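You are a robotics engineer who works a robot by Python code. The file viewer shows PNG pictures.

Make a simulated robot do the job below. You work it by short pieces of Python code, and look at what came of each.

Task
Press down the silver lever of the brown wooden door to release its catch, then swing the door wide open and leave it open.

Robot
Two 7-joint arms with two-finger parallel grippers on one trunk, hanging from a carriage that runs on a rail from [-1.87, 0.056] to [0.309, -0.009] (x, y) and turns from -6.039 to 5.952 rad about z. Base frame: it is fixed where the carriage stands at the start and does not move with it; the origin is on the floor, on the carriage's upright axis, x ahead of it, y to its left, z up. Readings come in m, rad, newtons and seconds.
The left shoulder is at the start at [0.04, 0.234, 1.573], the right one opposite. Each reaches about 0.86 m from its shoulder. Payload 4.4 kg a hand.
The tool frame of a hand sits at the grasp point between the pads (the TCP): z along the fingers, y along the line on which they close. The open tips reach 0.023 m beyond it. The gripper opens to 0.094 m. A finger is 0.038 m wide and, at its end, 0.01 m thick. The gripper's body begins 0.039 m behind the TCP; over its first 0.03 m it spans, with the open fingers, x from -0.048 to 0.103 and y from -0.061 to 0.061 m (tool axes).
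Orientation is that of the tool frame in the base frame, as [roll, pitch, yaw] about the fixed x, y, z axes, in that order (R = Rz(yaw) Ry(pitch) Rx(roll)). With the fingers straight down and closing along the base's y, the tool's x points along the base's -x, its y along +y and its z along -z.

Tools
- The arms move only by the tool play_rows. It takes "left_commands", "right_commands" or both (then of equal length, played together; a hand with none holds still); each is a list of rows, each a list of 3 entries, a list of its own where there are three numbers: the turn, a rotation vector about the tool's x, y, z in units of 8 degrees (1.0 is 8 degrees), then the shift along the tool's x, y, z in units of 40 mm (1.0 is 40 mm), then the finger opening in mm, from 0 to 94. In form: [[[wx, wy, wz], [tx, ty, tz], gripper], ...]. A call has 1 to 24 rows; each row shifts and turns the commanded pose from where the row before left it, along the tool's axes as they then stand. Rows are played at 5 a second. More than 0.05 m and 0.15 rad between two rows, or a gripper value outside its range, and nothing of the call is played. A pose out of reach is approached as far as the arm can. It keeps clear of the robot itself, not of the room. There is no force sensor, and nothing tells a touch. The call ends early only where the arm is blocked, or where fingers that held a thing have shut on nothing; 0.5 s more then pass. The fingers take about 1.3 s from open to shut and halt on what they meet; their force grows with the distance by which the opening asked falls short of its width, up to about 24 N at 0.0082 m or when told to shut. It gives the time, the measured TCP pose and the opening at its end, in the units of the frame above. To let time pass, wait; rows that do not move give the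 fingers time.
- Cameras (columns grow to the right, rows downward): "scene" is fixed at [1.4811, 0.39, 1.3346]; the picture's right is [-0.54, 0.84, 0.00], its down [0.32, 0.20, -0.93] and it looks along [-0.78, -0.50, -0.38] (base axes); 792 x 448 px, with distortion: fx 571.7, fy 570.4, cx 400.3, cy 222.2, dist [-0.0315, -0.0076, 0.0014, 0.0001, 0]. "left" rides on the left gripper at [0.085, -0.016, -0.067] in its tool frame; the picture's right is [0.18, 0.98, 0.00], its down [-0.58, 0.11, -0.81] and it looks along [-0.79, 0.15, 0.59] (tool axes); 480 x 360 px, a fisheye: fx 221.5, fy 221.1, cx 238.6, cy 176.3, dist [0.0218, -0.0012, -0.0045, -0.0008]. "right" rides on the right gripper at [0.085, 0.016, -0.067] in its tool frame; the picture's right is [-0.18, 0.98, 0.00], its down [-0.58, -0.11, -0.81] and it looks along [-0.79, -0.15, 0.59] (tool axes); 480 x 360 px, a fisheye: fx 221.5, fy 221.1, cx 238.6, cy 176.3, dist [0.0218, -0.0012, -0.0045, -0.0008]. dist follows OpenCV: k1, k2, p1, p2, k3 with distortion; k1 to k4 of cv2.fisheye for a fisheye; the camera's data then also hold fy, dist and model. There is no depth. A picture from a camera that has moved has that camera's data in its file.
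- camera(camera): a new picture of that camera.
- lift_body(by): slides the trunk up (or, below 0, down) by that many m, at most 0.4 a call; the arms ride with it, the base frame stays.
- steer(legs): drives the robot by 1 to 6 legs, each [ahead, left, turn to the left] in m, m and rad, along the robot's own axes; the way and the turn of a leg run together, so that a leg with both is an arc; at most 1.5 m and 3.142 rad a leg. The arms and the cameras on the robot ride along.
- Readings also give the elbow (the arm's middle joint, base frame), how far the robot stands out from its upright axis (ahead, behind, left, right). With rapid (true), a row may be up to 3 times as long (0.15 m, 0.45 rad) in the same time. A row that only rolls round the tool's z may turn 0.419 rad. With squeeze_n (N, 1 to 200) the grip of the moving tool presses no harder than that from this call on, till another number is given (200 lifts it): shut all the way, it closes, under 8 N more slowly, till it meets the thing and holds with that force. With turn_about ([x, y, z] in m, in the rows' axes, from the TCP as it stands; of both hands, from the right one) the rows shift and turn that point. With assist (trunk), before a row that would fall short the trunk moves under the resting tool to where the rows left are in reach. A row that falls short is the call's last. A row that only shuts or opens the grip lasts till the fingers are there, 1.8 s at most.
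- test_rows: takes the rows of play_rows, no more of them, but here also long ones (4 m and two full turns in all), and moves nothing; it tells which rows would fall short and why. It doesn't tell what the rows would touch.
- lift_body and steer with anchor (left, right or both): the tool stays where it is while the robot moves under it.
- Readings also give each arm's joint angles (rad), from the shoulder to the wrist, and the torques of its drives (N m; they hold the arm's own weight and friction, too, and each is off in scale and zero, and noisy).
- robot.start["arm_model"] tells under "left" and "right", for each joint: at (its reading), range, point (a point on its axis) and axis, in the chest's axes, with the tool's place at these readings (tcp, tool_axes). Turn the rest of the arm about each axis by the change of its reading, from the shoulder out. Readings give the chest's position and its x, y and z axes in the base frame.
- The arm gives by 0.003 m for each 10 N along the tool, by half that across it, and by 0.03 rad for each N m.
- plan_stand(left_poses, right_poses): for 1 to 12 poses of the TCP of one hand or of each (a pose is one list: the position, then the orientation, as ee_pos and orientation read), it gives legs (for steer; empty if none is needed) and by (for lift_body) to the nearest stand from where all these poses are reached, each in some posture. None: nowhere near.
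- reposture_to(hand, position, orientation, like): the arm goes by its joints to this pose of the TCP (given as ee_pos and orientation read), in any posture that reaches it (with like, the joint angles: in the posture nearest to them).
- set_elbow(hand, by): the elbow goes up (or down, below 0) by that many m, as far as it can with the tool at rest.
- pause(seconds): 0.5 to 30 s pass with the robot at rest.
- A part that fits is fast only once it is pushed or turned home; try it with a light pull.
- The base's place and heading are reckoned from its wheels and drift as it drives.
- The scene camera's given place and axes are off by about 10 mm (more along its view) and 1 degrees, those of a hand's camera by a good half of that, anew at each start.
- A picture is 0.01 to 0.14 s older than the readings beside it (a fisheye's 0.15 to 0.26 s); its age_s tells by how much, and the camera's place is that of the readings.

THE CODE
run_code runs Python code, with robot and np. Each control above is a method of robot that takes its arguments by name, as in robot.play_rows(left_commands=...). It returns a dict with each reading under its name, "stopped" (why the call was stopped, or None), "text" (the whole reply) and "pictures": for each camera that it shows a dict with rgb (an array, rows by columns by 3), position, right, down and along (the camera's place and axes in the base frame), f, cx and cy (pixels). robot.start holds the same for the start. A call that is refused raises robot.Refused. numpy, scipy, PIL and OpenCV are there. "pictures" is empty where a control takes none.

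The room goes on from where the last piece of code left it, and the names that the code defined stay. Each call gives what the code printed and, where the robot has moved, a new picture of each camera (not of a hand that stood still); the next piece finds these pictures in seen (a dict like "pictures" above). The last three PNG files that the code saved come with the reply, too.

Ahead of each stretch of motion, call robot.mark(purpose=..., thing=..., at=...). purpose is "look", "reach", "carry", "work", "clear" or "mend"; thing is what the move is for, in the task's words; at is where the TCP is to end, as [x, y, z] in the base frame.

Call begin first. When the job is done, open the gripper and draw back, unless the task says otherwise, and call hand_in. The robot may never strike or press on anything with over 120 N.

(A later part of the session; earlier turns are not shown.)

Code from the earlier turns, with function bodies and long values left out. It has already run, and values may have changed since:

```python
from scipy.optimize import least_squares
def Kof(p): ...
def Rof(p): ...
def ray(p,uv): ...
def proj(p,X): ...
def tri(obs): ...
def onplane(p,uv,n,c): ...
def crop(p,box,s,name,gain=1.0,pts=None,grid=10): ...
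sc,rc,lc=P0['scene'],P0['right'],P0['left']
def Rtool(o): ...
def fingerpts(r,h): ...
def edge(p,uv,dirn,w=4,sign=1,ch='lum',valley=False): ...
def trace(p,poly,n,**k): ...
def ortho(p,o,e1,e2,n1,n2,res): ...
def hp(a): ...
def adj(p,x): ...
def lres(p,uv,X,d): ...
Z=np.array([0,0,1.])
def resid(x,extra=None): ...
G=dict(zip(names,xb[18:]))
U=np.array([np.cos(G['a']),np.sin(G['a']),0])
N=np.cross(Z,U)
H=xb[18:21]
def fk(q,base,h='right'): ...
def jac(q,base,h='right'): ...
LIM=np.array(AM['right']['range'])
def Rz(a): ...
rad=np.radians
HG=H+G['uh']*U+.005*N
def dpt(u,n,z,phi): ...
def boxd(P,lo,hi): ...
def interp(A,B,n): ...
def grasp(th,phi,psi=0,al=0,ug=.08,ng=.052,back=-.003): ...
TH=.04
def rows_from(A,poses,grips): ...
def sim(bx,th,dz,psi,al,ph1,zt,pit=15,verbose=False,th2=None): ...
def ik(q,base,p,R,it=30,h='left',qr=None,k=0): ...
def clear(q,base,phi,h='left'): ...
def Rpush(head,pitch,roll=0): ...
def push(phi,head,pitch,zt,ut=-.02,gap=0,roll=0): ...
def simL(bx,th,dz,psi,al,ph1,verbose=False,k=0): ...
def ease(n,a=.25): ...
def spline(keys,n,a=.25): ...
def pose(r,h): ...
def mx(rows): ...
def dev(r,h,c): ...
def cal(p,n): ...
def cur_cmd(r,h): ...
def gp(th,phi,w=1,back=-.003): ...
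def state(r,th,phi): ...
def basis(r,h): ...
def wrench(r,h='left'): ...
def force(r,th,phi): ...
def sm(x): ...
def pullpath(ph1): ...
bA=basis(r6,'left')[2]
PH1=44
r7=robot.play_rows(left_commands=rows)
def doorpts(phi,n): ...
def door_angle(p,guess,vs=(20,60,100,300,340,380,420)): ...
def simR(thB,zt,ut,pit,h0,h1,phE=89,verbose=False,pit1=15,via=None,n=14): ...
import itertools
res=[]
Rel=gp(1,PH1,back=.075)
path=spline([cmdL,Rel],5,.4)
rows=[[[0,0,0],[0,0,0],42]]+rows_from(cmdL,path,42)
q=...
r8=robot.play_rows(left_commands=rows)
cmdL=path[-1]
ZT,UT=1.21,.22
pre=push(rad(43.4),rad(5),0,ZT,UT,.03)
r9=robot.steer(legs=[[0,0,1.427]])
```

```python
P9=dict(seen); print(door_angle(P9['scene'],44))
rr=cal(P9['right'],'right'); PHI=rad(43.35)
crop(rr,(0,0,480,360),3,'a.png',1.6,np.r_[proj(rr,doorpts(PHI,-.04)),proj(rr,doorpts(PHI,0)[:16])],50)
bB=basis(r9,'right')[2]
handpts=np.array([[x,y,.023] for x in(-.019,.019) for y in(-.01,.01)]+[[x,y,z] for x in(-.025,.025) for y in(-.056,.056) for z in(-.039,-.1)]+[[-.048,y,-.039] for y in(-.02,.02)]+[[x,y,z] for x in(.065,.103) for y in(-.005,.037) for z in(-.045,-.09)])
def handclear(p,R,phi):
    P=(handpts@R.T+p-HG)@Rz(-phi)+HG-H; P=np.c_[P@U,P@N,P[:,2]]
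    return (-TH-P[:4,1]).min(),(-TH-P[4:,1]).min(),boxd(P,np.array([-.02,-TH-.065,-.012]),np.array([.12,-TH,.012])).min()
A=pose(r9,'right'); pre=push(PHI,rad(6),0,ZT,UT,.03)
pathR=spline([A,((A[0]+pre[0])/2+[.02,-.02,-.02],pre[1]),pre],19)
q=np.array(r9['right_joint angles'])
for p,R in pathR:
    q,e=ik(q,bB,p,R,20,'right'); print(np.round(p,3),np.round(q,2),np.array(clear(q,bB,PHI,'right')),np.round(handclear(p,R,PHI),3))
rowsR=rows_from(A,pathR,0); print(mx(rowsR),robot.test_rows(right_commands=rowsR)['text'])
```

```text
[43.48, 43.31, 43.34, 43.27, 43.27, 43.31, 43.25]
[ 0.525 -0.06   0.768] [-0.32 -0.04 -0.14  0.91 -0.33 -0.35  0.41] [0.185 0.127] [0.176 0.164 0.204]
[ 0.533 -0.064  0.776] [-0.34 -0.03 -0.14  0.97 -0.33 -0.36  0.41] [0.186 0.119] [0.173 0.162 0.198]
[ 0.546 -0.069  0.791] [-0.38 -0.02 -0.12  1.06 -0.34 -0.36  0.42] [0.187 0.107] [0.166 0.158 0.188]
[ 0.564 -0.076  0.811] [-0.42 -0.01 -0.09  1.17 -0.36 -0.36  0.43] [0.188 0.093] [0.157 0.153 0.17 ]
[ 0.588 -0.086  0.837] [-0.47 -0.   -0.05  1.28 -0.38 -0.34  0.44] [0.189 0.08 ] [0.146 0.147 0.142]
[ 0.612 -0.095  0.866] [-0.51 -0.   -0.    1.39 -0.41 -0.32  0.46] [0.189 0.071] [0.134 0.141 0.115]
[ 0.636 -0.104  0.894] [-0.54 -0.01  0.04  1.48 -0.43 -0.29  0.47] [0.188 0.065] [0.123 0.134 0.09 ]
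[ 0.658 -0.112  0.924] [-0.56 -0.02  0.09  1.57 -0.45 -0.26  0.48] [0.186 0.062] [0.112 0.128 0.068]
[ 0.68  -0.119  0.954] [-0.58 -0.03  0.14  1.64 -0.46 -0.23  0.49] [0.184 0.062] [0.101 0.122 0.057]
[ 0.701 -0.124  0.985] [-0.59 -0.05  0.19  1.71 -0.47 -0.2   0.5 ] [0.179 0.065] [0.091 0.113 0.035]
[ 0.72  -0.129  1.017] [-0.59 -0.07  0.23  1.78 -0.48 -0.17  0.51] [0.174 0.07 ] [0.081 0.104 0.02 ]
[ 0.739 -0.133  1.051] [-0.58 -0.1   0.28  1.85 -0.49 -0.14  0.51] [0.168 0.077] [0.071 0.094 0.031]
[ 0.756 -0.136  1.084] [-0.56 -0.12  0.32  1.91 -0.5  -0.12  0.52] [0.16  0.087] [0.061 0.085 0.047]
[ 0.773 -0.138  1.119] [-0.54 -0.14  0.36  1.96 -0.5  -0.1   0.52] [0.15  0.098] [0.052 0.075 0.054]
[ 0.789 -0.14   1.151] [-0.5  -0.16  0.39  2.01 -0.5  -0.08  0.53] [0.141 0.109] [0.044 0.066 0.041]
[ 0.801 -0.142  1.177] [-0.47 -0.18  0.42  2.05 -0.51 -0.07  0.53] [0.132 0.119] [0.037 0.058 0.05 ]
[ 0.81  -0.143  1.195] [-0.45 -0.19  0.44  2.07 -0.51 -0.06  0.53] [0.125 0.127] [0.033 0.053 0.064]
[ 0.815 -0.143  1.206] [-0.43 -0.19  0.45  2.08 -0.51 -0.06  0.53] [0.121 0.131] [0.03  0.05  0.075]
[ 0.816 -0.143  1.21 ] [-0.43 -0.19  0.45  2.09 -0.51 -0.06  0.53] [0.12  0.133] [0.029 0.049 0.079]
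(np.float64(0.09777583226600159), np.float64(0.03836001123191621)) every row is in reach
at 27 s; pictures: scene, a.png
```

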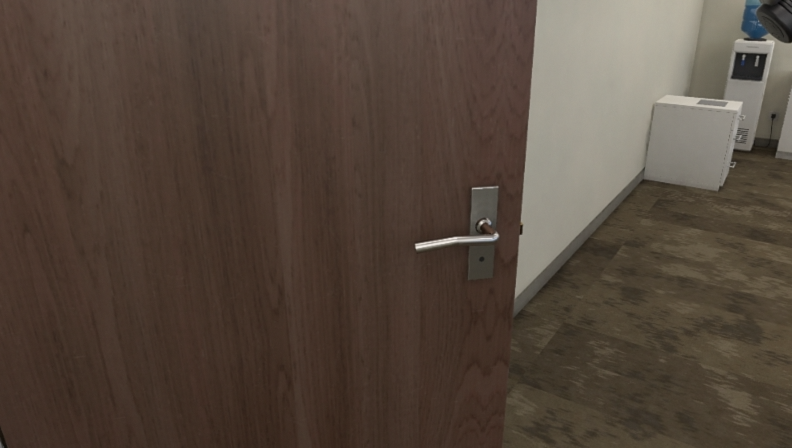

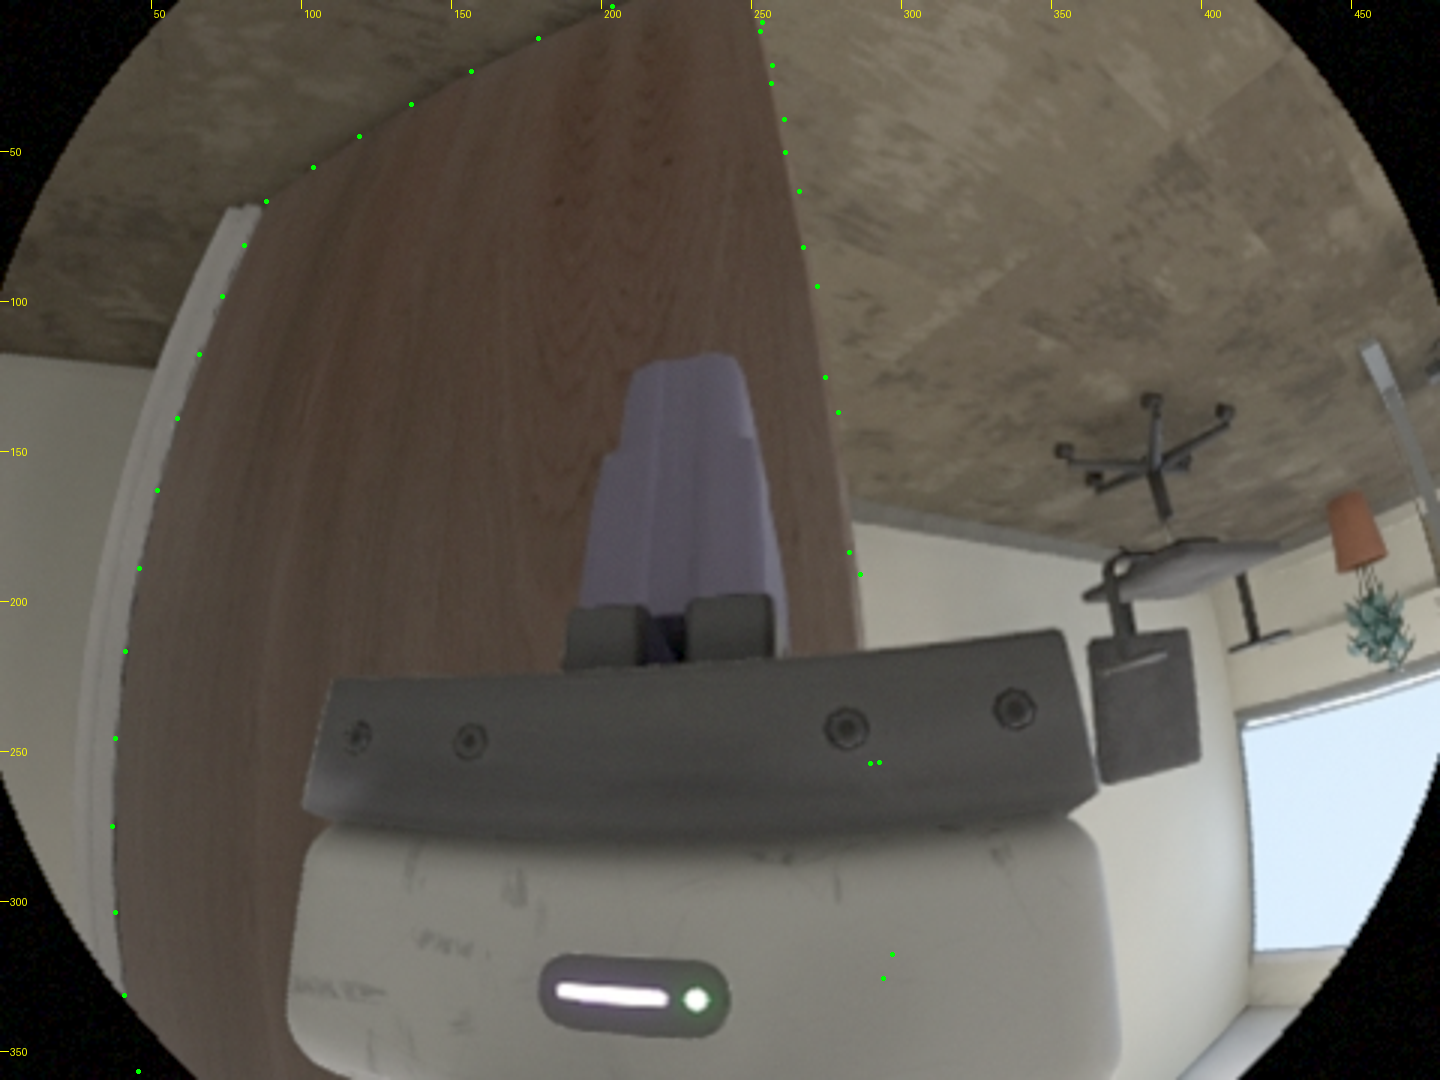

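```python
def reachR(via,pit,h0,ut,zt,gap=.03,n=19):
    pre=push(PHI,rad(h0),rad(pit),zt,ut,gap)
    path=spline([A,((A[0]+pre[0])/2+via,pre[1]),pre],n); q=np.array(r9['right_joint angles']); o=[]
    for p,R in path:
        q,e=ik(q,bB,p,R,20,'right'); o.append([*clear(q,bB,PHI,'right'),*handclear(p,R,PHI)])
    return path,np.min(o,0),q
for ut,zt,pit,h0 in[(.22,1.21,4,5),(.24,1.21,4,5),(.26,1.21,4,4)]:
  for via in[(0,-.02,0),(0,-.04,0),(-.02,-.02,0),(-.02,-.04,0),(-.04,0,0),(-.04,-.02,0),(0,-.06,0),(.02,-.08,0)]:
    _,o,q=reachR(np.array(via),pit,h0,ut,zt); print(ut,via,np.round(o,3),np.round(q,2))
```

```text
0.22 (0, -0.02, 0) [0.118 0.054 0.029 0.047 0.031] [-0.44 -0.16  0.41  2.13 -0.52 -0.19  0.56]
0.22 (0, -0.04, 0) [0.118 0.041 0.029 0.047 0.046] [-0.44 -0.16  0.42  2.13 -0.5  -0.18  0.54]
0.22 (-0.02, -0.02, 0) [0.118 0.051 0.029 0.047 0.043] [-0.45 -0.16  0.41  2.13 -0.52 -0.19  0.56]
0.22 (-0.02, -0.04, 0) [0.118 0.039 0.029 0.047 0.056] [-0.44 -0.16  0.42  2.13 -0.5  -0.18  0.55]
0.22 (-0.04, 0, 0) [0.118 0.062 0.029 0.047 0.043] [-0.45 -0.15  0.41  2.13 -0.54 -0.19  0.58]
0.22 (-0.04, -0.02, 0) [0.118 0.049 0.029 0.047 0.055] [-0.45 -0.16  0.41  2.13 -0.52 -0.19  0.57]
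0.22 (0, -0.06, 0) [0.118 0.029 0.029 0.047 0.062] [-0.44 -0.16  0.42  2.13 -0.49 -0.18  0.53]
0.22 (0.02, -0.08, 0) [0.118 0.019 0.029 0.047 0.062] [-0.44 -0.17  0.42  2.13 -0.47 -0.18  0.5 ]
0.24 (0, -0.02, 0) [0.118 0.048 0.029 0.047 0.032] [-0.43 -0.1   0.43  2.1  -0.48 -0.2   0.57]
0.24 (0, -0.04, 0) [0.118 0.036 0.029 0.047 0.05 ] [-0.43 -0.11  0.44  2.1  -0.46 -0.2   0.55]
0.24 (-0.02, -0.02, 0) [0.118 0.045 0.029 0.047 0.043] [-0.43 -0.1   0.43  2.1  -0.48 -0.2   0.57]
0.24 (-0.02, -0.04, 0) [0.118 0.033 0.029 0.047 0.058] [-0.43 -0.11  0.44  2.1  -0.47 -0.2   0.56]
0.24 (-0.04, 0, 0) [0.118 0.055 0.029 0.047 0.043] [-0.44 -0.1   0.43  2.1  -0.5  -0.2   0.59]
0.24 (-0.04, -0.02, 0) [0.118 0.042 0.029 0.047 0.055] [-0.43 -0.1   0.43  2.1  -0.49 -0.2   0.58]
0.24 (0, -0.06, 0) [0.118 0.024 0.029 0.047 0.066] [-0.43 -0.11  0.44  2.1  -0.45 -0.2   0.54]
0.24 (0.02, -0.08, 0) [0.118 0.015 0.029 0.047 0.068] [-0.43 -0.11  0.44  2.1  -0.43 -0.19  0.52]
0.26 (0, -0.02, 0) [0.116 0.045 0.029 0.046 0.038] [-0.41 -0.07  0.46  2.08 -0.46 -0.21  0.58]
0.26 (0, -0.04, 0) [0.116 0.033 0.029 0.046 0.056] [-0.41 -0.07  0.46  2.08 -0.45 -0.21  0.57]
0.26 (-0.02, -0.02, 0) [0.116 0.041 0.029 0.046 0.045] [-0.41 -0.07  0.46  2.08 -0.46 -0.21  0.59]
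0.26 (-0.02, -0.04, 0) [0.116 0.029 0.029 0.046 0.061] [-0.41 -0.07  0.46  2.08 -0.45 -0.21  0.57]
0.26 (-0.04, 0, 0) [0.116 0.05  0.029 0.046 0.043] [-0.42 -0.06  0.46  2.08 -0.48 -0.21  0.6 ]
0.26 (-0.04, -0.02, 0) [0.116 0.038 0.029 0.046 0.055] [-0.42 -0.07  0.46  2.08 -0.47 -0.21  0.59]
0.26 (0, -0.06, 0) [0.116 0.021 0.029 0.046 0.071] [-0.41 -0.07  0.46  2.08 -0.43 -0.21  0.55]
0.26 (0.02, -0.08, 0) [0.116 0.013 0.029 0.046 0.075] [-0.41 -0.08  0.47  2.08 -0.42 -0.21  0.53]
at 27 s; pictures: none, as the robot has not moved
```

```python
PIT,H0=3,6
pathR,o,q=reachR(np.array([-.04,-.005,0]),PIT,H0,UT,ZT,n=20); print(o,q)
rowsR=rows_from(A,pathR,0); print(mx(rowsR)); t=robot.test_rows(right_commands=rowsR)['text']; print(t)
assert 'every row' in t
robot.mark(purpose="reach",thing="brown wooden door",at=[float(v) for v in pathR[-1][0]])
r10=robot.play_rows(right_commands=rowsR); cmdR=pathR[-1]
print(r10['text'],r10['stopped'],dev(r10,'right',cmdR))
```

```text
[0.12   0.058  0.0289 0.0483 0.048 ] [-0.4491 -0.1489  0.4151  2.1171 -0.5231 -0.1545  0.5752]
(np.float64(0.08969444258869659), np.float64(0.03656582596979603))
every row is in reach
time_s: 31.3
left_ee_pos: [0.2681, 0.5697, 1.0689]
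left_orientation: [-2.265, 0.044, -2.378]
left_finger_gap: 0.0418
left_joint angles: [-0.218, 0.819, 0.037, 1.253, 1.791, -1.391, -0.429]
left_joint torques: [4.27, 16.03, 7.97, 3.8, 0.38, -0.28, 0.12]
left_elbow: [0.0189, 0.412, 1.3197]
right_ee_pos: [0.8148, -0.1437, 1.2126]
right_orientation: [-3.065, 1.518, -2.959]
right_finger_gap: 0.0002
right_joint angles: [-0.45, -0.155, 0.421, 2.124, -0.457, -0.154, 0.503]
right_joint torques: [-0.17, 0.44, 0.19, 8.69, -0.13, 0.54, 0.09]
right_elbow: [0.3309, -0.2194, 1.2255]
right joints allow a turn about the tool's z of: [0.698, -4.887]
trunk travel left (down, up): [-0.71, 0.06]
robot x, y, heading: [0.2999, -0.007, 0.62]
stands out: [0.365, 0.171, 0.677, 0.433]
chest position: [0.3002, -0.0092, 1.5733]
chest axes: [[0.813, 0.5823, 0.0], [-0.5823, 0.813, -0.0001], [-0.0001, 0.0, 1.0]] None (array([-1.2,  0. ,  1.4]), array([-0.23, -0.01,  0.08]))
at 31 s; pictures: scene, right
```

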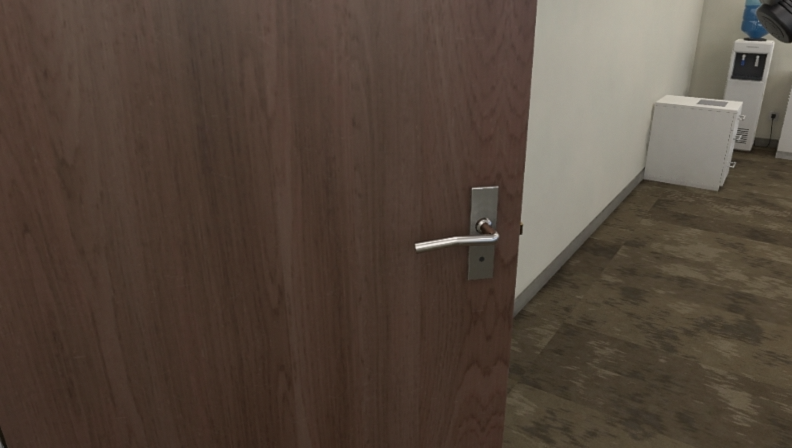

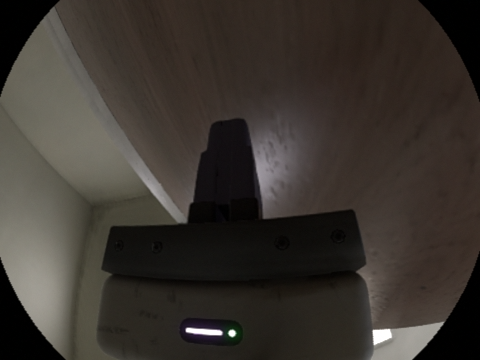

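```python
RP=G['uh']-UT
def pushpose(f,gap=0):
    s=(f-43.35)/(90-43.35)
    return push(rad(f),rad(H0+(16-H0)*min(1,s*2.0)),rad(PIT+(15-PIT)*s),ZT,UT,gap)
v=np.array([11,13.5,16,18,19.5,20,20,20,20,20,20,20,19,17.5,15.5,13,10.5,8,5,2.]); 
fs=43.35+(78-43.35)*np.cumsum(v)/v.sum()
pathR=[pushpose(43.35,g) for g in(.025,.017,.009,0)]+[pushpose(f) for f in fs]
q=np.array(r10['right_joint angles']);o=[]
for f_,(p,R) in zip(np.r_[[43.35]*4,fs],pathR):
    q,e=ik(q,bB,p,R,20,'right'); o.append([*clear(q,bB,rad(f_),'right'),*handclear(p,R,rad(f_)),np.minimum(q-LIM[:,0],LIM[:,1]-q).min()])
print(np.min(o,0),q)
rowsR=rows_from(cmdR,pathR,0); t=robot.test_rows(right_commands=rowsR)['text']; print(mx(rowsR),t)
assert 'every row' in t and np.min(o,0)[3]>.012
robot.mark(purpose="work",thing="brown wooden door",at=[float(x) for x in pathR[-1][0]])
r11=robot.play_rows(right_commands=rowsR); cmdR=pathR[-1]
print(r11['text'],r11['stopped'],dev(r11,'right',cmdR))
```

```text
[ 0.09    0.122  -0.0011  0.0183  0.0798  0.2432] [ 0.3602  0.1757  0.1465  1.3076 -0.3293 -0.3626  0.4477]
(np.float64(0.019602067585510655), np.float64(0.019832928179763298)) every row is in reach
time_s: 36.6
left_ee_pos: [0.2679, 0.5696, 1.0689]
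left_orientation: [-2.265, 0.044, -2.378]
left_finger_gap: 0.0418
left_joint angles: [-0.22, 0.82, 0.037, 1.253, 1.791, -1.391, -0.429]
left_joint torques: [4.19, 16.16, 8.07, 3.85, 0.38, -0.27, 0.13]
left_elbow: [0.0189, 0.412, 1.3197]
right_ee_pos: [1.0882, 0.0368, 1.2149]
right_orientation: [3.139, 1.366, -2.864]
right_finger_gap: 0.0002
right_joint angles: [0.354, 0.192, 0.124, 1.316, -0.347, -0.37, 0.49]
right_joint torques: [16.44, 4.38, 1.0, 8.67, -0.28, 0.67, 0.12]
right_elbow: [0.64, -0.1474, 1.2351]
right joints allow a turn about the tool's z of: [5.585, -5.585]
trunk travel left (down, up): [-0.71, 0.06]
robot x, y, heading: [0.2999, -0.007, 0.62]
stands out: [0.695, 0.094, 0.677, 0.455]
chest position: [0.3001, -0.0092, 1.573]
chest axes: [[0.813, 0.5823, -0.0002], [-0.5823, 0.813, 0.0], [0.0001, 0.0001, 1.0]] None (array([-0.9, -0.5,  0.3]), array([ 0.08, -0.16,  0.05]))
at 37 s; pictures: scene, right
```

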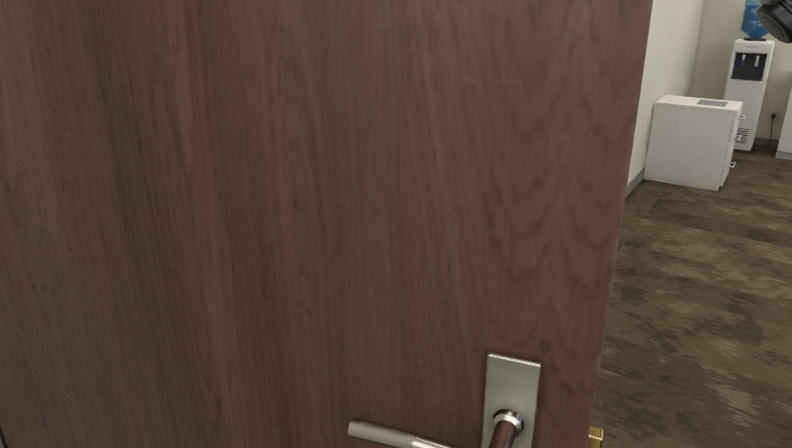

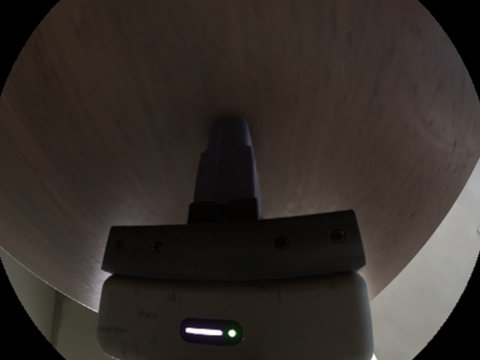

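```python
P11=dict(seen); s11=cal(P11['scene'],'scene')
def fit_angle(c,obs,g):
    f=least_squares(lambda a:np.concatenate([proj(c,dpt(*X,a[0]))-uv for X,uv in obs]),[rad(g)]); return np.degrees(f.x[0]),np.round(f.fun,1)
print(fit_angle(s11,[((G['pw'],.003,G['pt']),(487.5,354.5)),((-G['pw'],.003,G['pt']),(540.5,364.5)),((0,.006,0),(507.5,424)),((G['ut'],G['nt'],G['zt']),(349,428))],78))
print(fit_angle(cal(P9['scene'],'scene'),[((G['pw'],.003,G['pt']),(471.5,187.5)),((-G['pw'],.003,G['pt']),(498.5,186.5)),((0,.006,0),(483,226)),((G['ut'],G['nt'],G['zt']),(415,247.5))],44))
fs=78+(89.5-78)*ease(10,.4); pathR=[pushpose(f) for f in fs]
q=np.array(r11['right_joint angles'])
for p,R in pathR: q,e=ik(q,bB,p,R,20,'right')
rowsR=rows_from(cmdR,pathR,0); print(q,e,mx(rowsR),robot.test_rows(right_commands=rowsR)['text'])
print('edge to scene camera at 90',np.linalg.norm((dpt(G['ue'],0,0,rad(90))-sc['position'])[:2]))
```

```text
(np.float64(78.19599123518124), array([ 3.4,  2.8,  1. ,  3.9,  2.4,  0.9,  4.2, -2.3]))
(np.float64(43.64719298692317), array([ 1.8,  0.6,  0.1, -0.3,  1.8, -1.6,  0.5, -2.4]))
[ 0.7067  0.242   0.11    0.7468 -0.3638 -0.1911  0.4903] 5.6845603256579234e-05 (np.float64(0.008605053118085694), np.float64(0.016360997273517128)) every row is in reach
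edge to scene camera at 90 0.21910791088926693
at 37 s; pictures: scene
```

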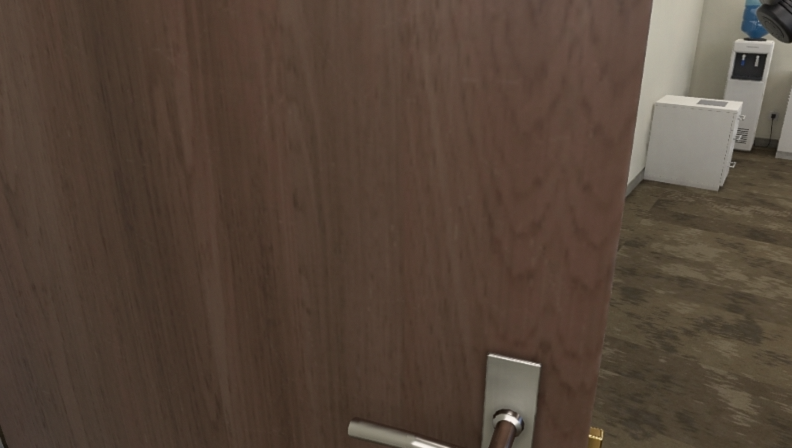

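```python
robot.mark(purpose="work",thing="brown wooden door",at=[float(x) for x in pathR[-1][0]])
r12=robot.play_rows(right_commands=rowsR); cmdR=pathR[-1]
print(r12['text'],r12['stopped'],dev(r12,'right',cmdR))
```

```text
time_s: 39.0
left_ee_pos: [0.2679, 0.5698, 1.069]
left_orientation: [-2.265, 0.044, -2.378]
left_finger_gap: 0.0418
left_joint angles: [-0.22, 0.82, 0.037, 1.253, 1.791, -1.391, -0.429]
left_joint torques: [4.15, 16.21, 8.01, 3.89, 0.41, -0.31, 0.1]
left_elbow: [0.0189, 0.412, 1.3197]
right_ee_pos: [1.1831, 0.0548, 1.2162]
right_orientation: [3.131, 1.31, -2.87]
right_finger_gap: 0.0002
right_joint angles: [0.696, 0.248, 0.098, 0.77, -0.335, -0.206, 0.48]
right_joint torques: [20.34, 5.31, 0.37, 8.56, -0.13, 0.51, 0.13]
right_elbow: [0.7309, -0.1061, 1.319]
right joints allow a turn about the tool's z of: [5.76, -5.76]
trunk travel left (down, up): [-0.71, 0.06]
robot x, y, heading: [0.2999, -0.007, 0.62]
stands out: [0.784, 0.094, 0.677, 0.498]
chest position: [0.3001, -0.0091, 1.573]
chest axes: [[0.813, 0.5823, -0.0001], [-0.5823, 0.813, 0.0001], [0.0001, 0.0, 1.0]] None (array([-2.4,  0. ,  0.4]), array([0.13, 0.11, 0.15]))
at 39 s; pictures: scene, right
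```

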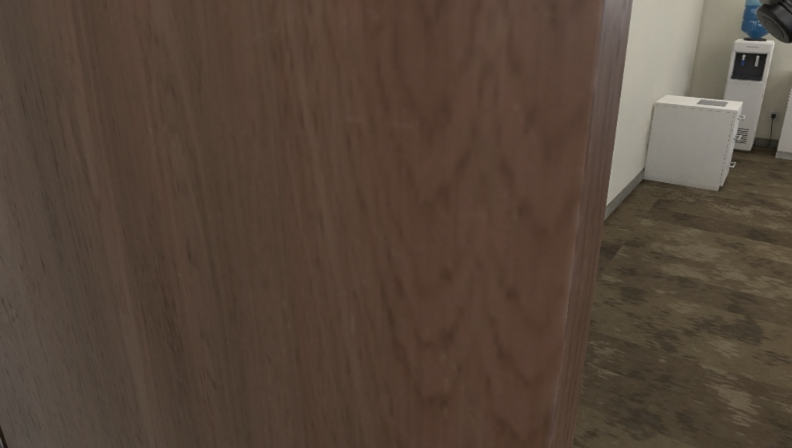

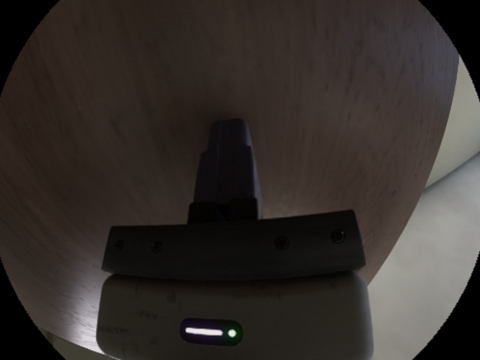

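```python
P12=dict(seen)
End=(cmdR[0]+np.array([-.19,-.05,0]),cmdR[1]); pathR=spline([cmdR,End],8,.35)
rowsR=rows_from(cmdR,pathR,[0]+[94]*7); print(mx(rowsR))
robot.mark(purpose="clear",thing="brown wooden door",at=[float(x) for x in End[0]])
r13=robot.play_rows(right_commands=rowsR); cmdR=End
print(r13['text'],r13['stopped'])
ps=robot.camera(camera='scene')['pictures']['scene']
for nm,p in(('pushed',P12['scene']),('hands off',ps)):
    c=cal(p,'scene'); pts=np.array([edge(c,uv,[1,0],w=10) for uv in[(629,20),(624,60),(618,100),(612,150)]])
    print(nm,np.round(pts[:,0],1),np.degrees(least_squares(lambda a:lres(c,pts,dpt(G['ue']+.0015,-TH,0,a[0]),Z),[rad(89)]).x))
```

```text
(np.float64(0.0), np.float64(0.037782466739208743))
time_s: 40.9
left_ee_pos: [0.2679, 0.5697, 1.069]
left_orientation: [-2.265, 0.044, -2.378]
left_finger_gap: 0.0418
left_joint angles: [-0.218, 0.819, 0.035, 1.251, 1.791, -1.391, -0.429]
left_joint torques: [3.89, 15.85, 8.0, 3.86, 0.39, -0.27, 0.11]
left_elbow: [0.0189, 0.412, 1.3197]
right_ee_pos: [0.9946, 0.0028, 1.2166]
right_orientation: [-3.134, 1.318, -2.852]
right_finger_gap: 0.0941
right_joint angles: [0.084, 0.195, 0.106, 1.709, -0.304, -0.557, 0.494]
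right_joint torques: [11.09, 4.08, 1.64, 8.38, -0.41, 0.66, 0.09]
right_elbow: [0.562, -0.2017, 1.2115]
right joints allow a turn about the tool's z of: [1.571, -5.411]
trunk travel left (down, up): [-0.71, 0.06]
robot x, y, heading: [0.2999, -0.0071, 0.62]
stands out: [0.616, 0.094, 0.677, 0.457]
chest position: [0.3001, -0.0092, 1.5735]
chest axes: [[0.813, 0.5823, -0.0001], [-0.5823, 0.813, 0.0], [0.0001, 0.0, 1.0]] None
pushed [629.6 624.7 619.5 613. ] [90.6331]
hands off [629.4 624.4 619.2 612.5] [90.6808]
at 41 s; pictures: scene, right
```

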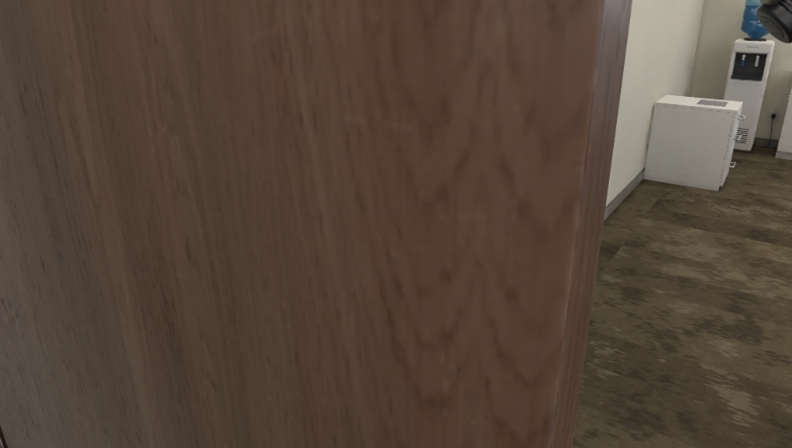

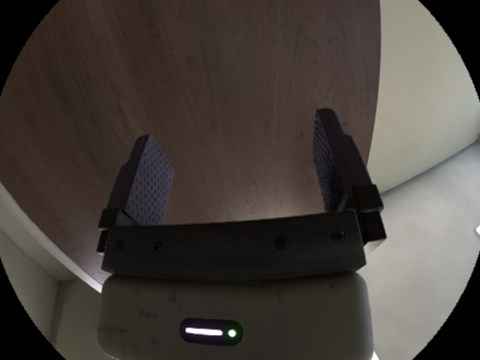

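Request:
hand_in()

```text
Handed in.
```

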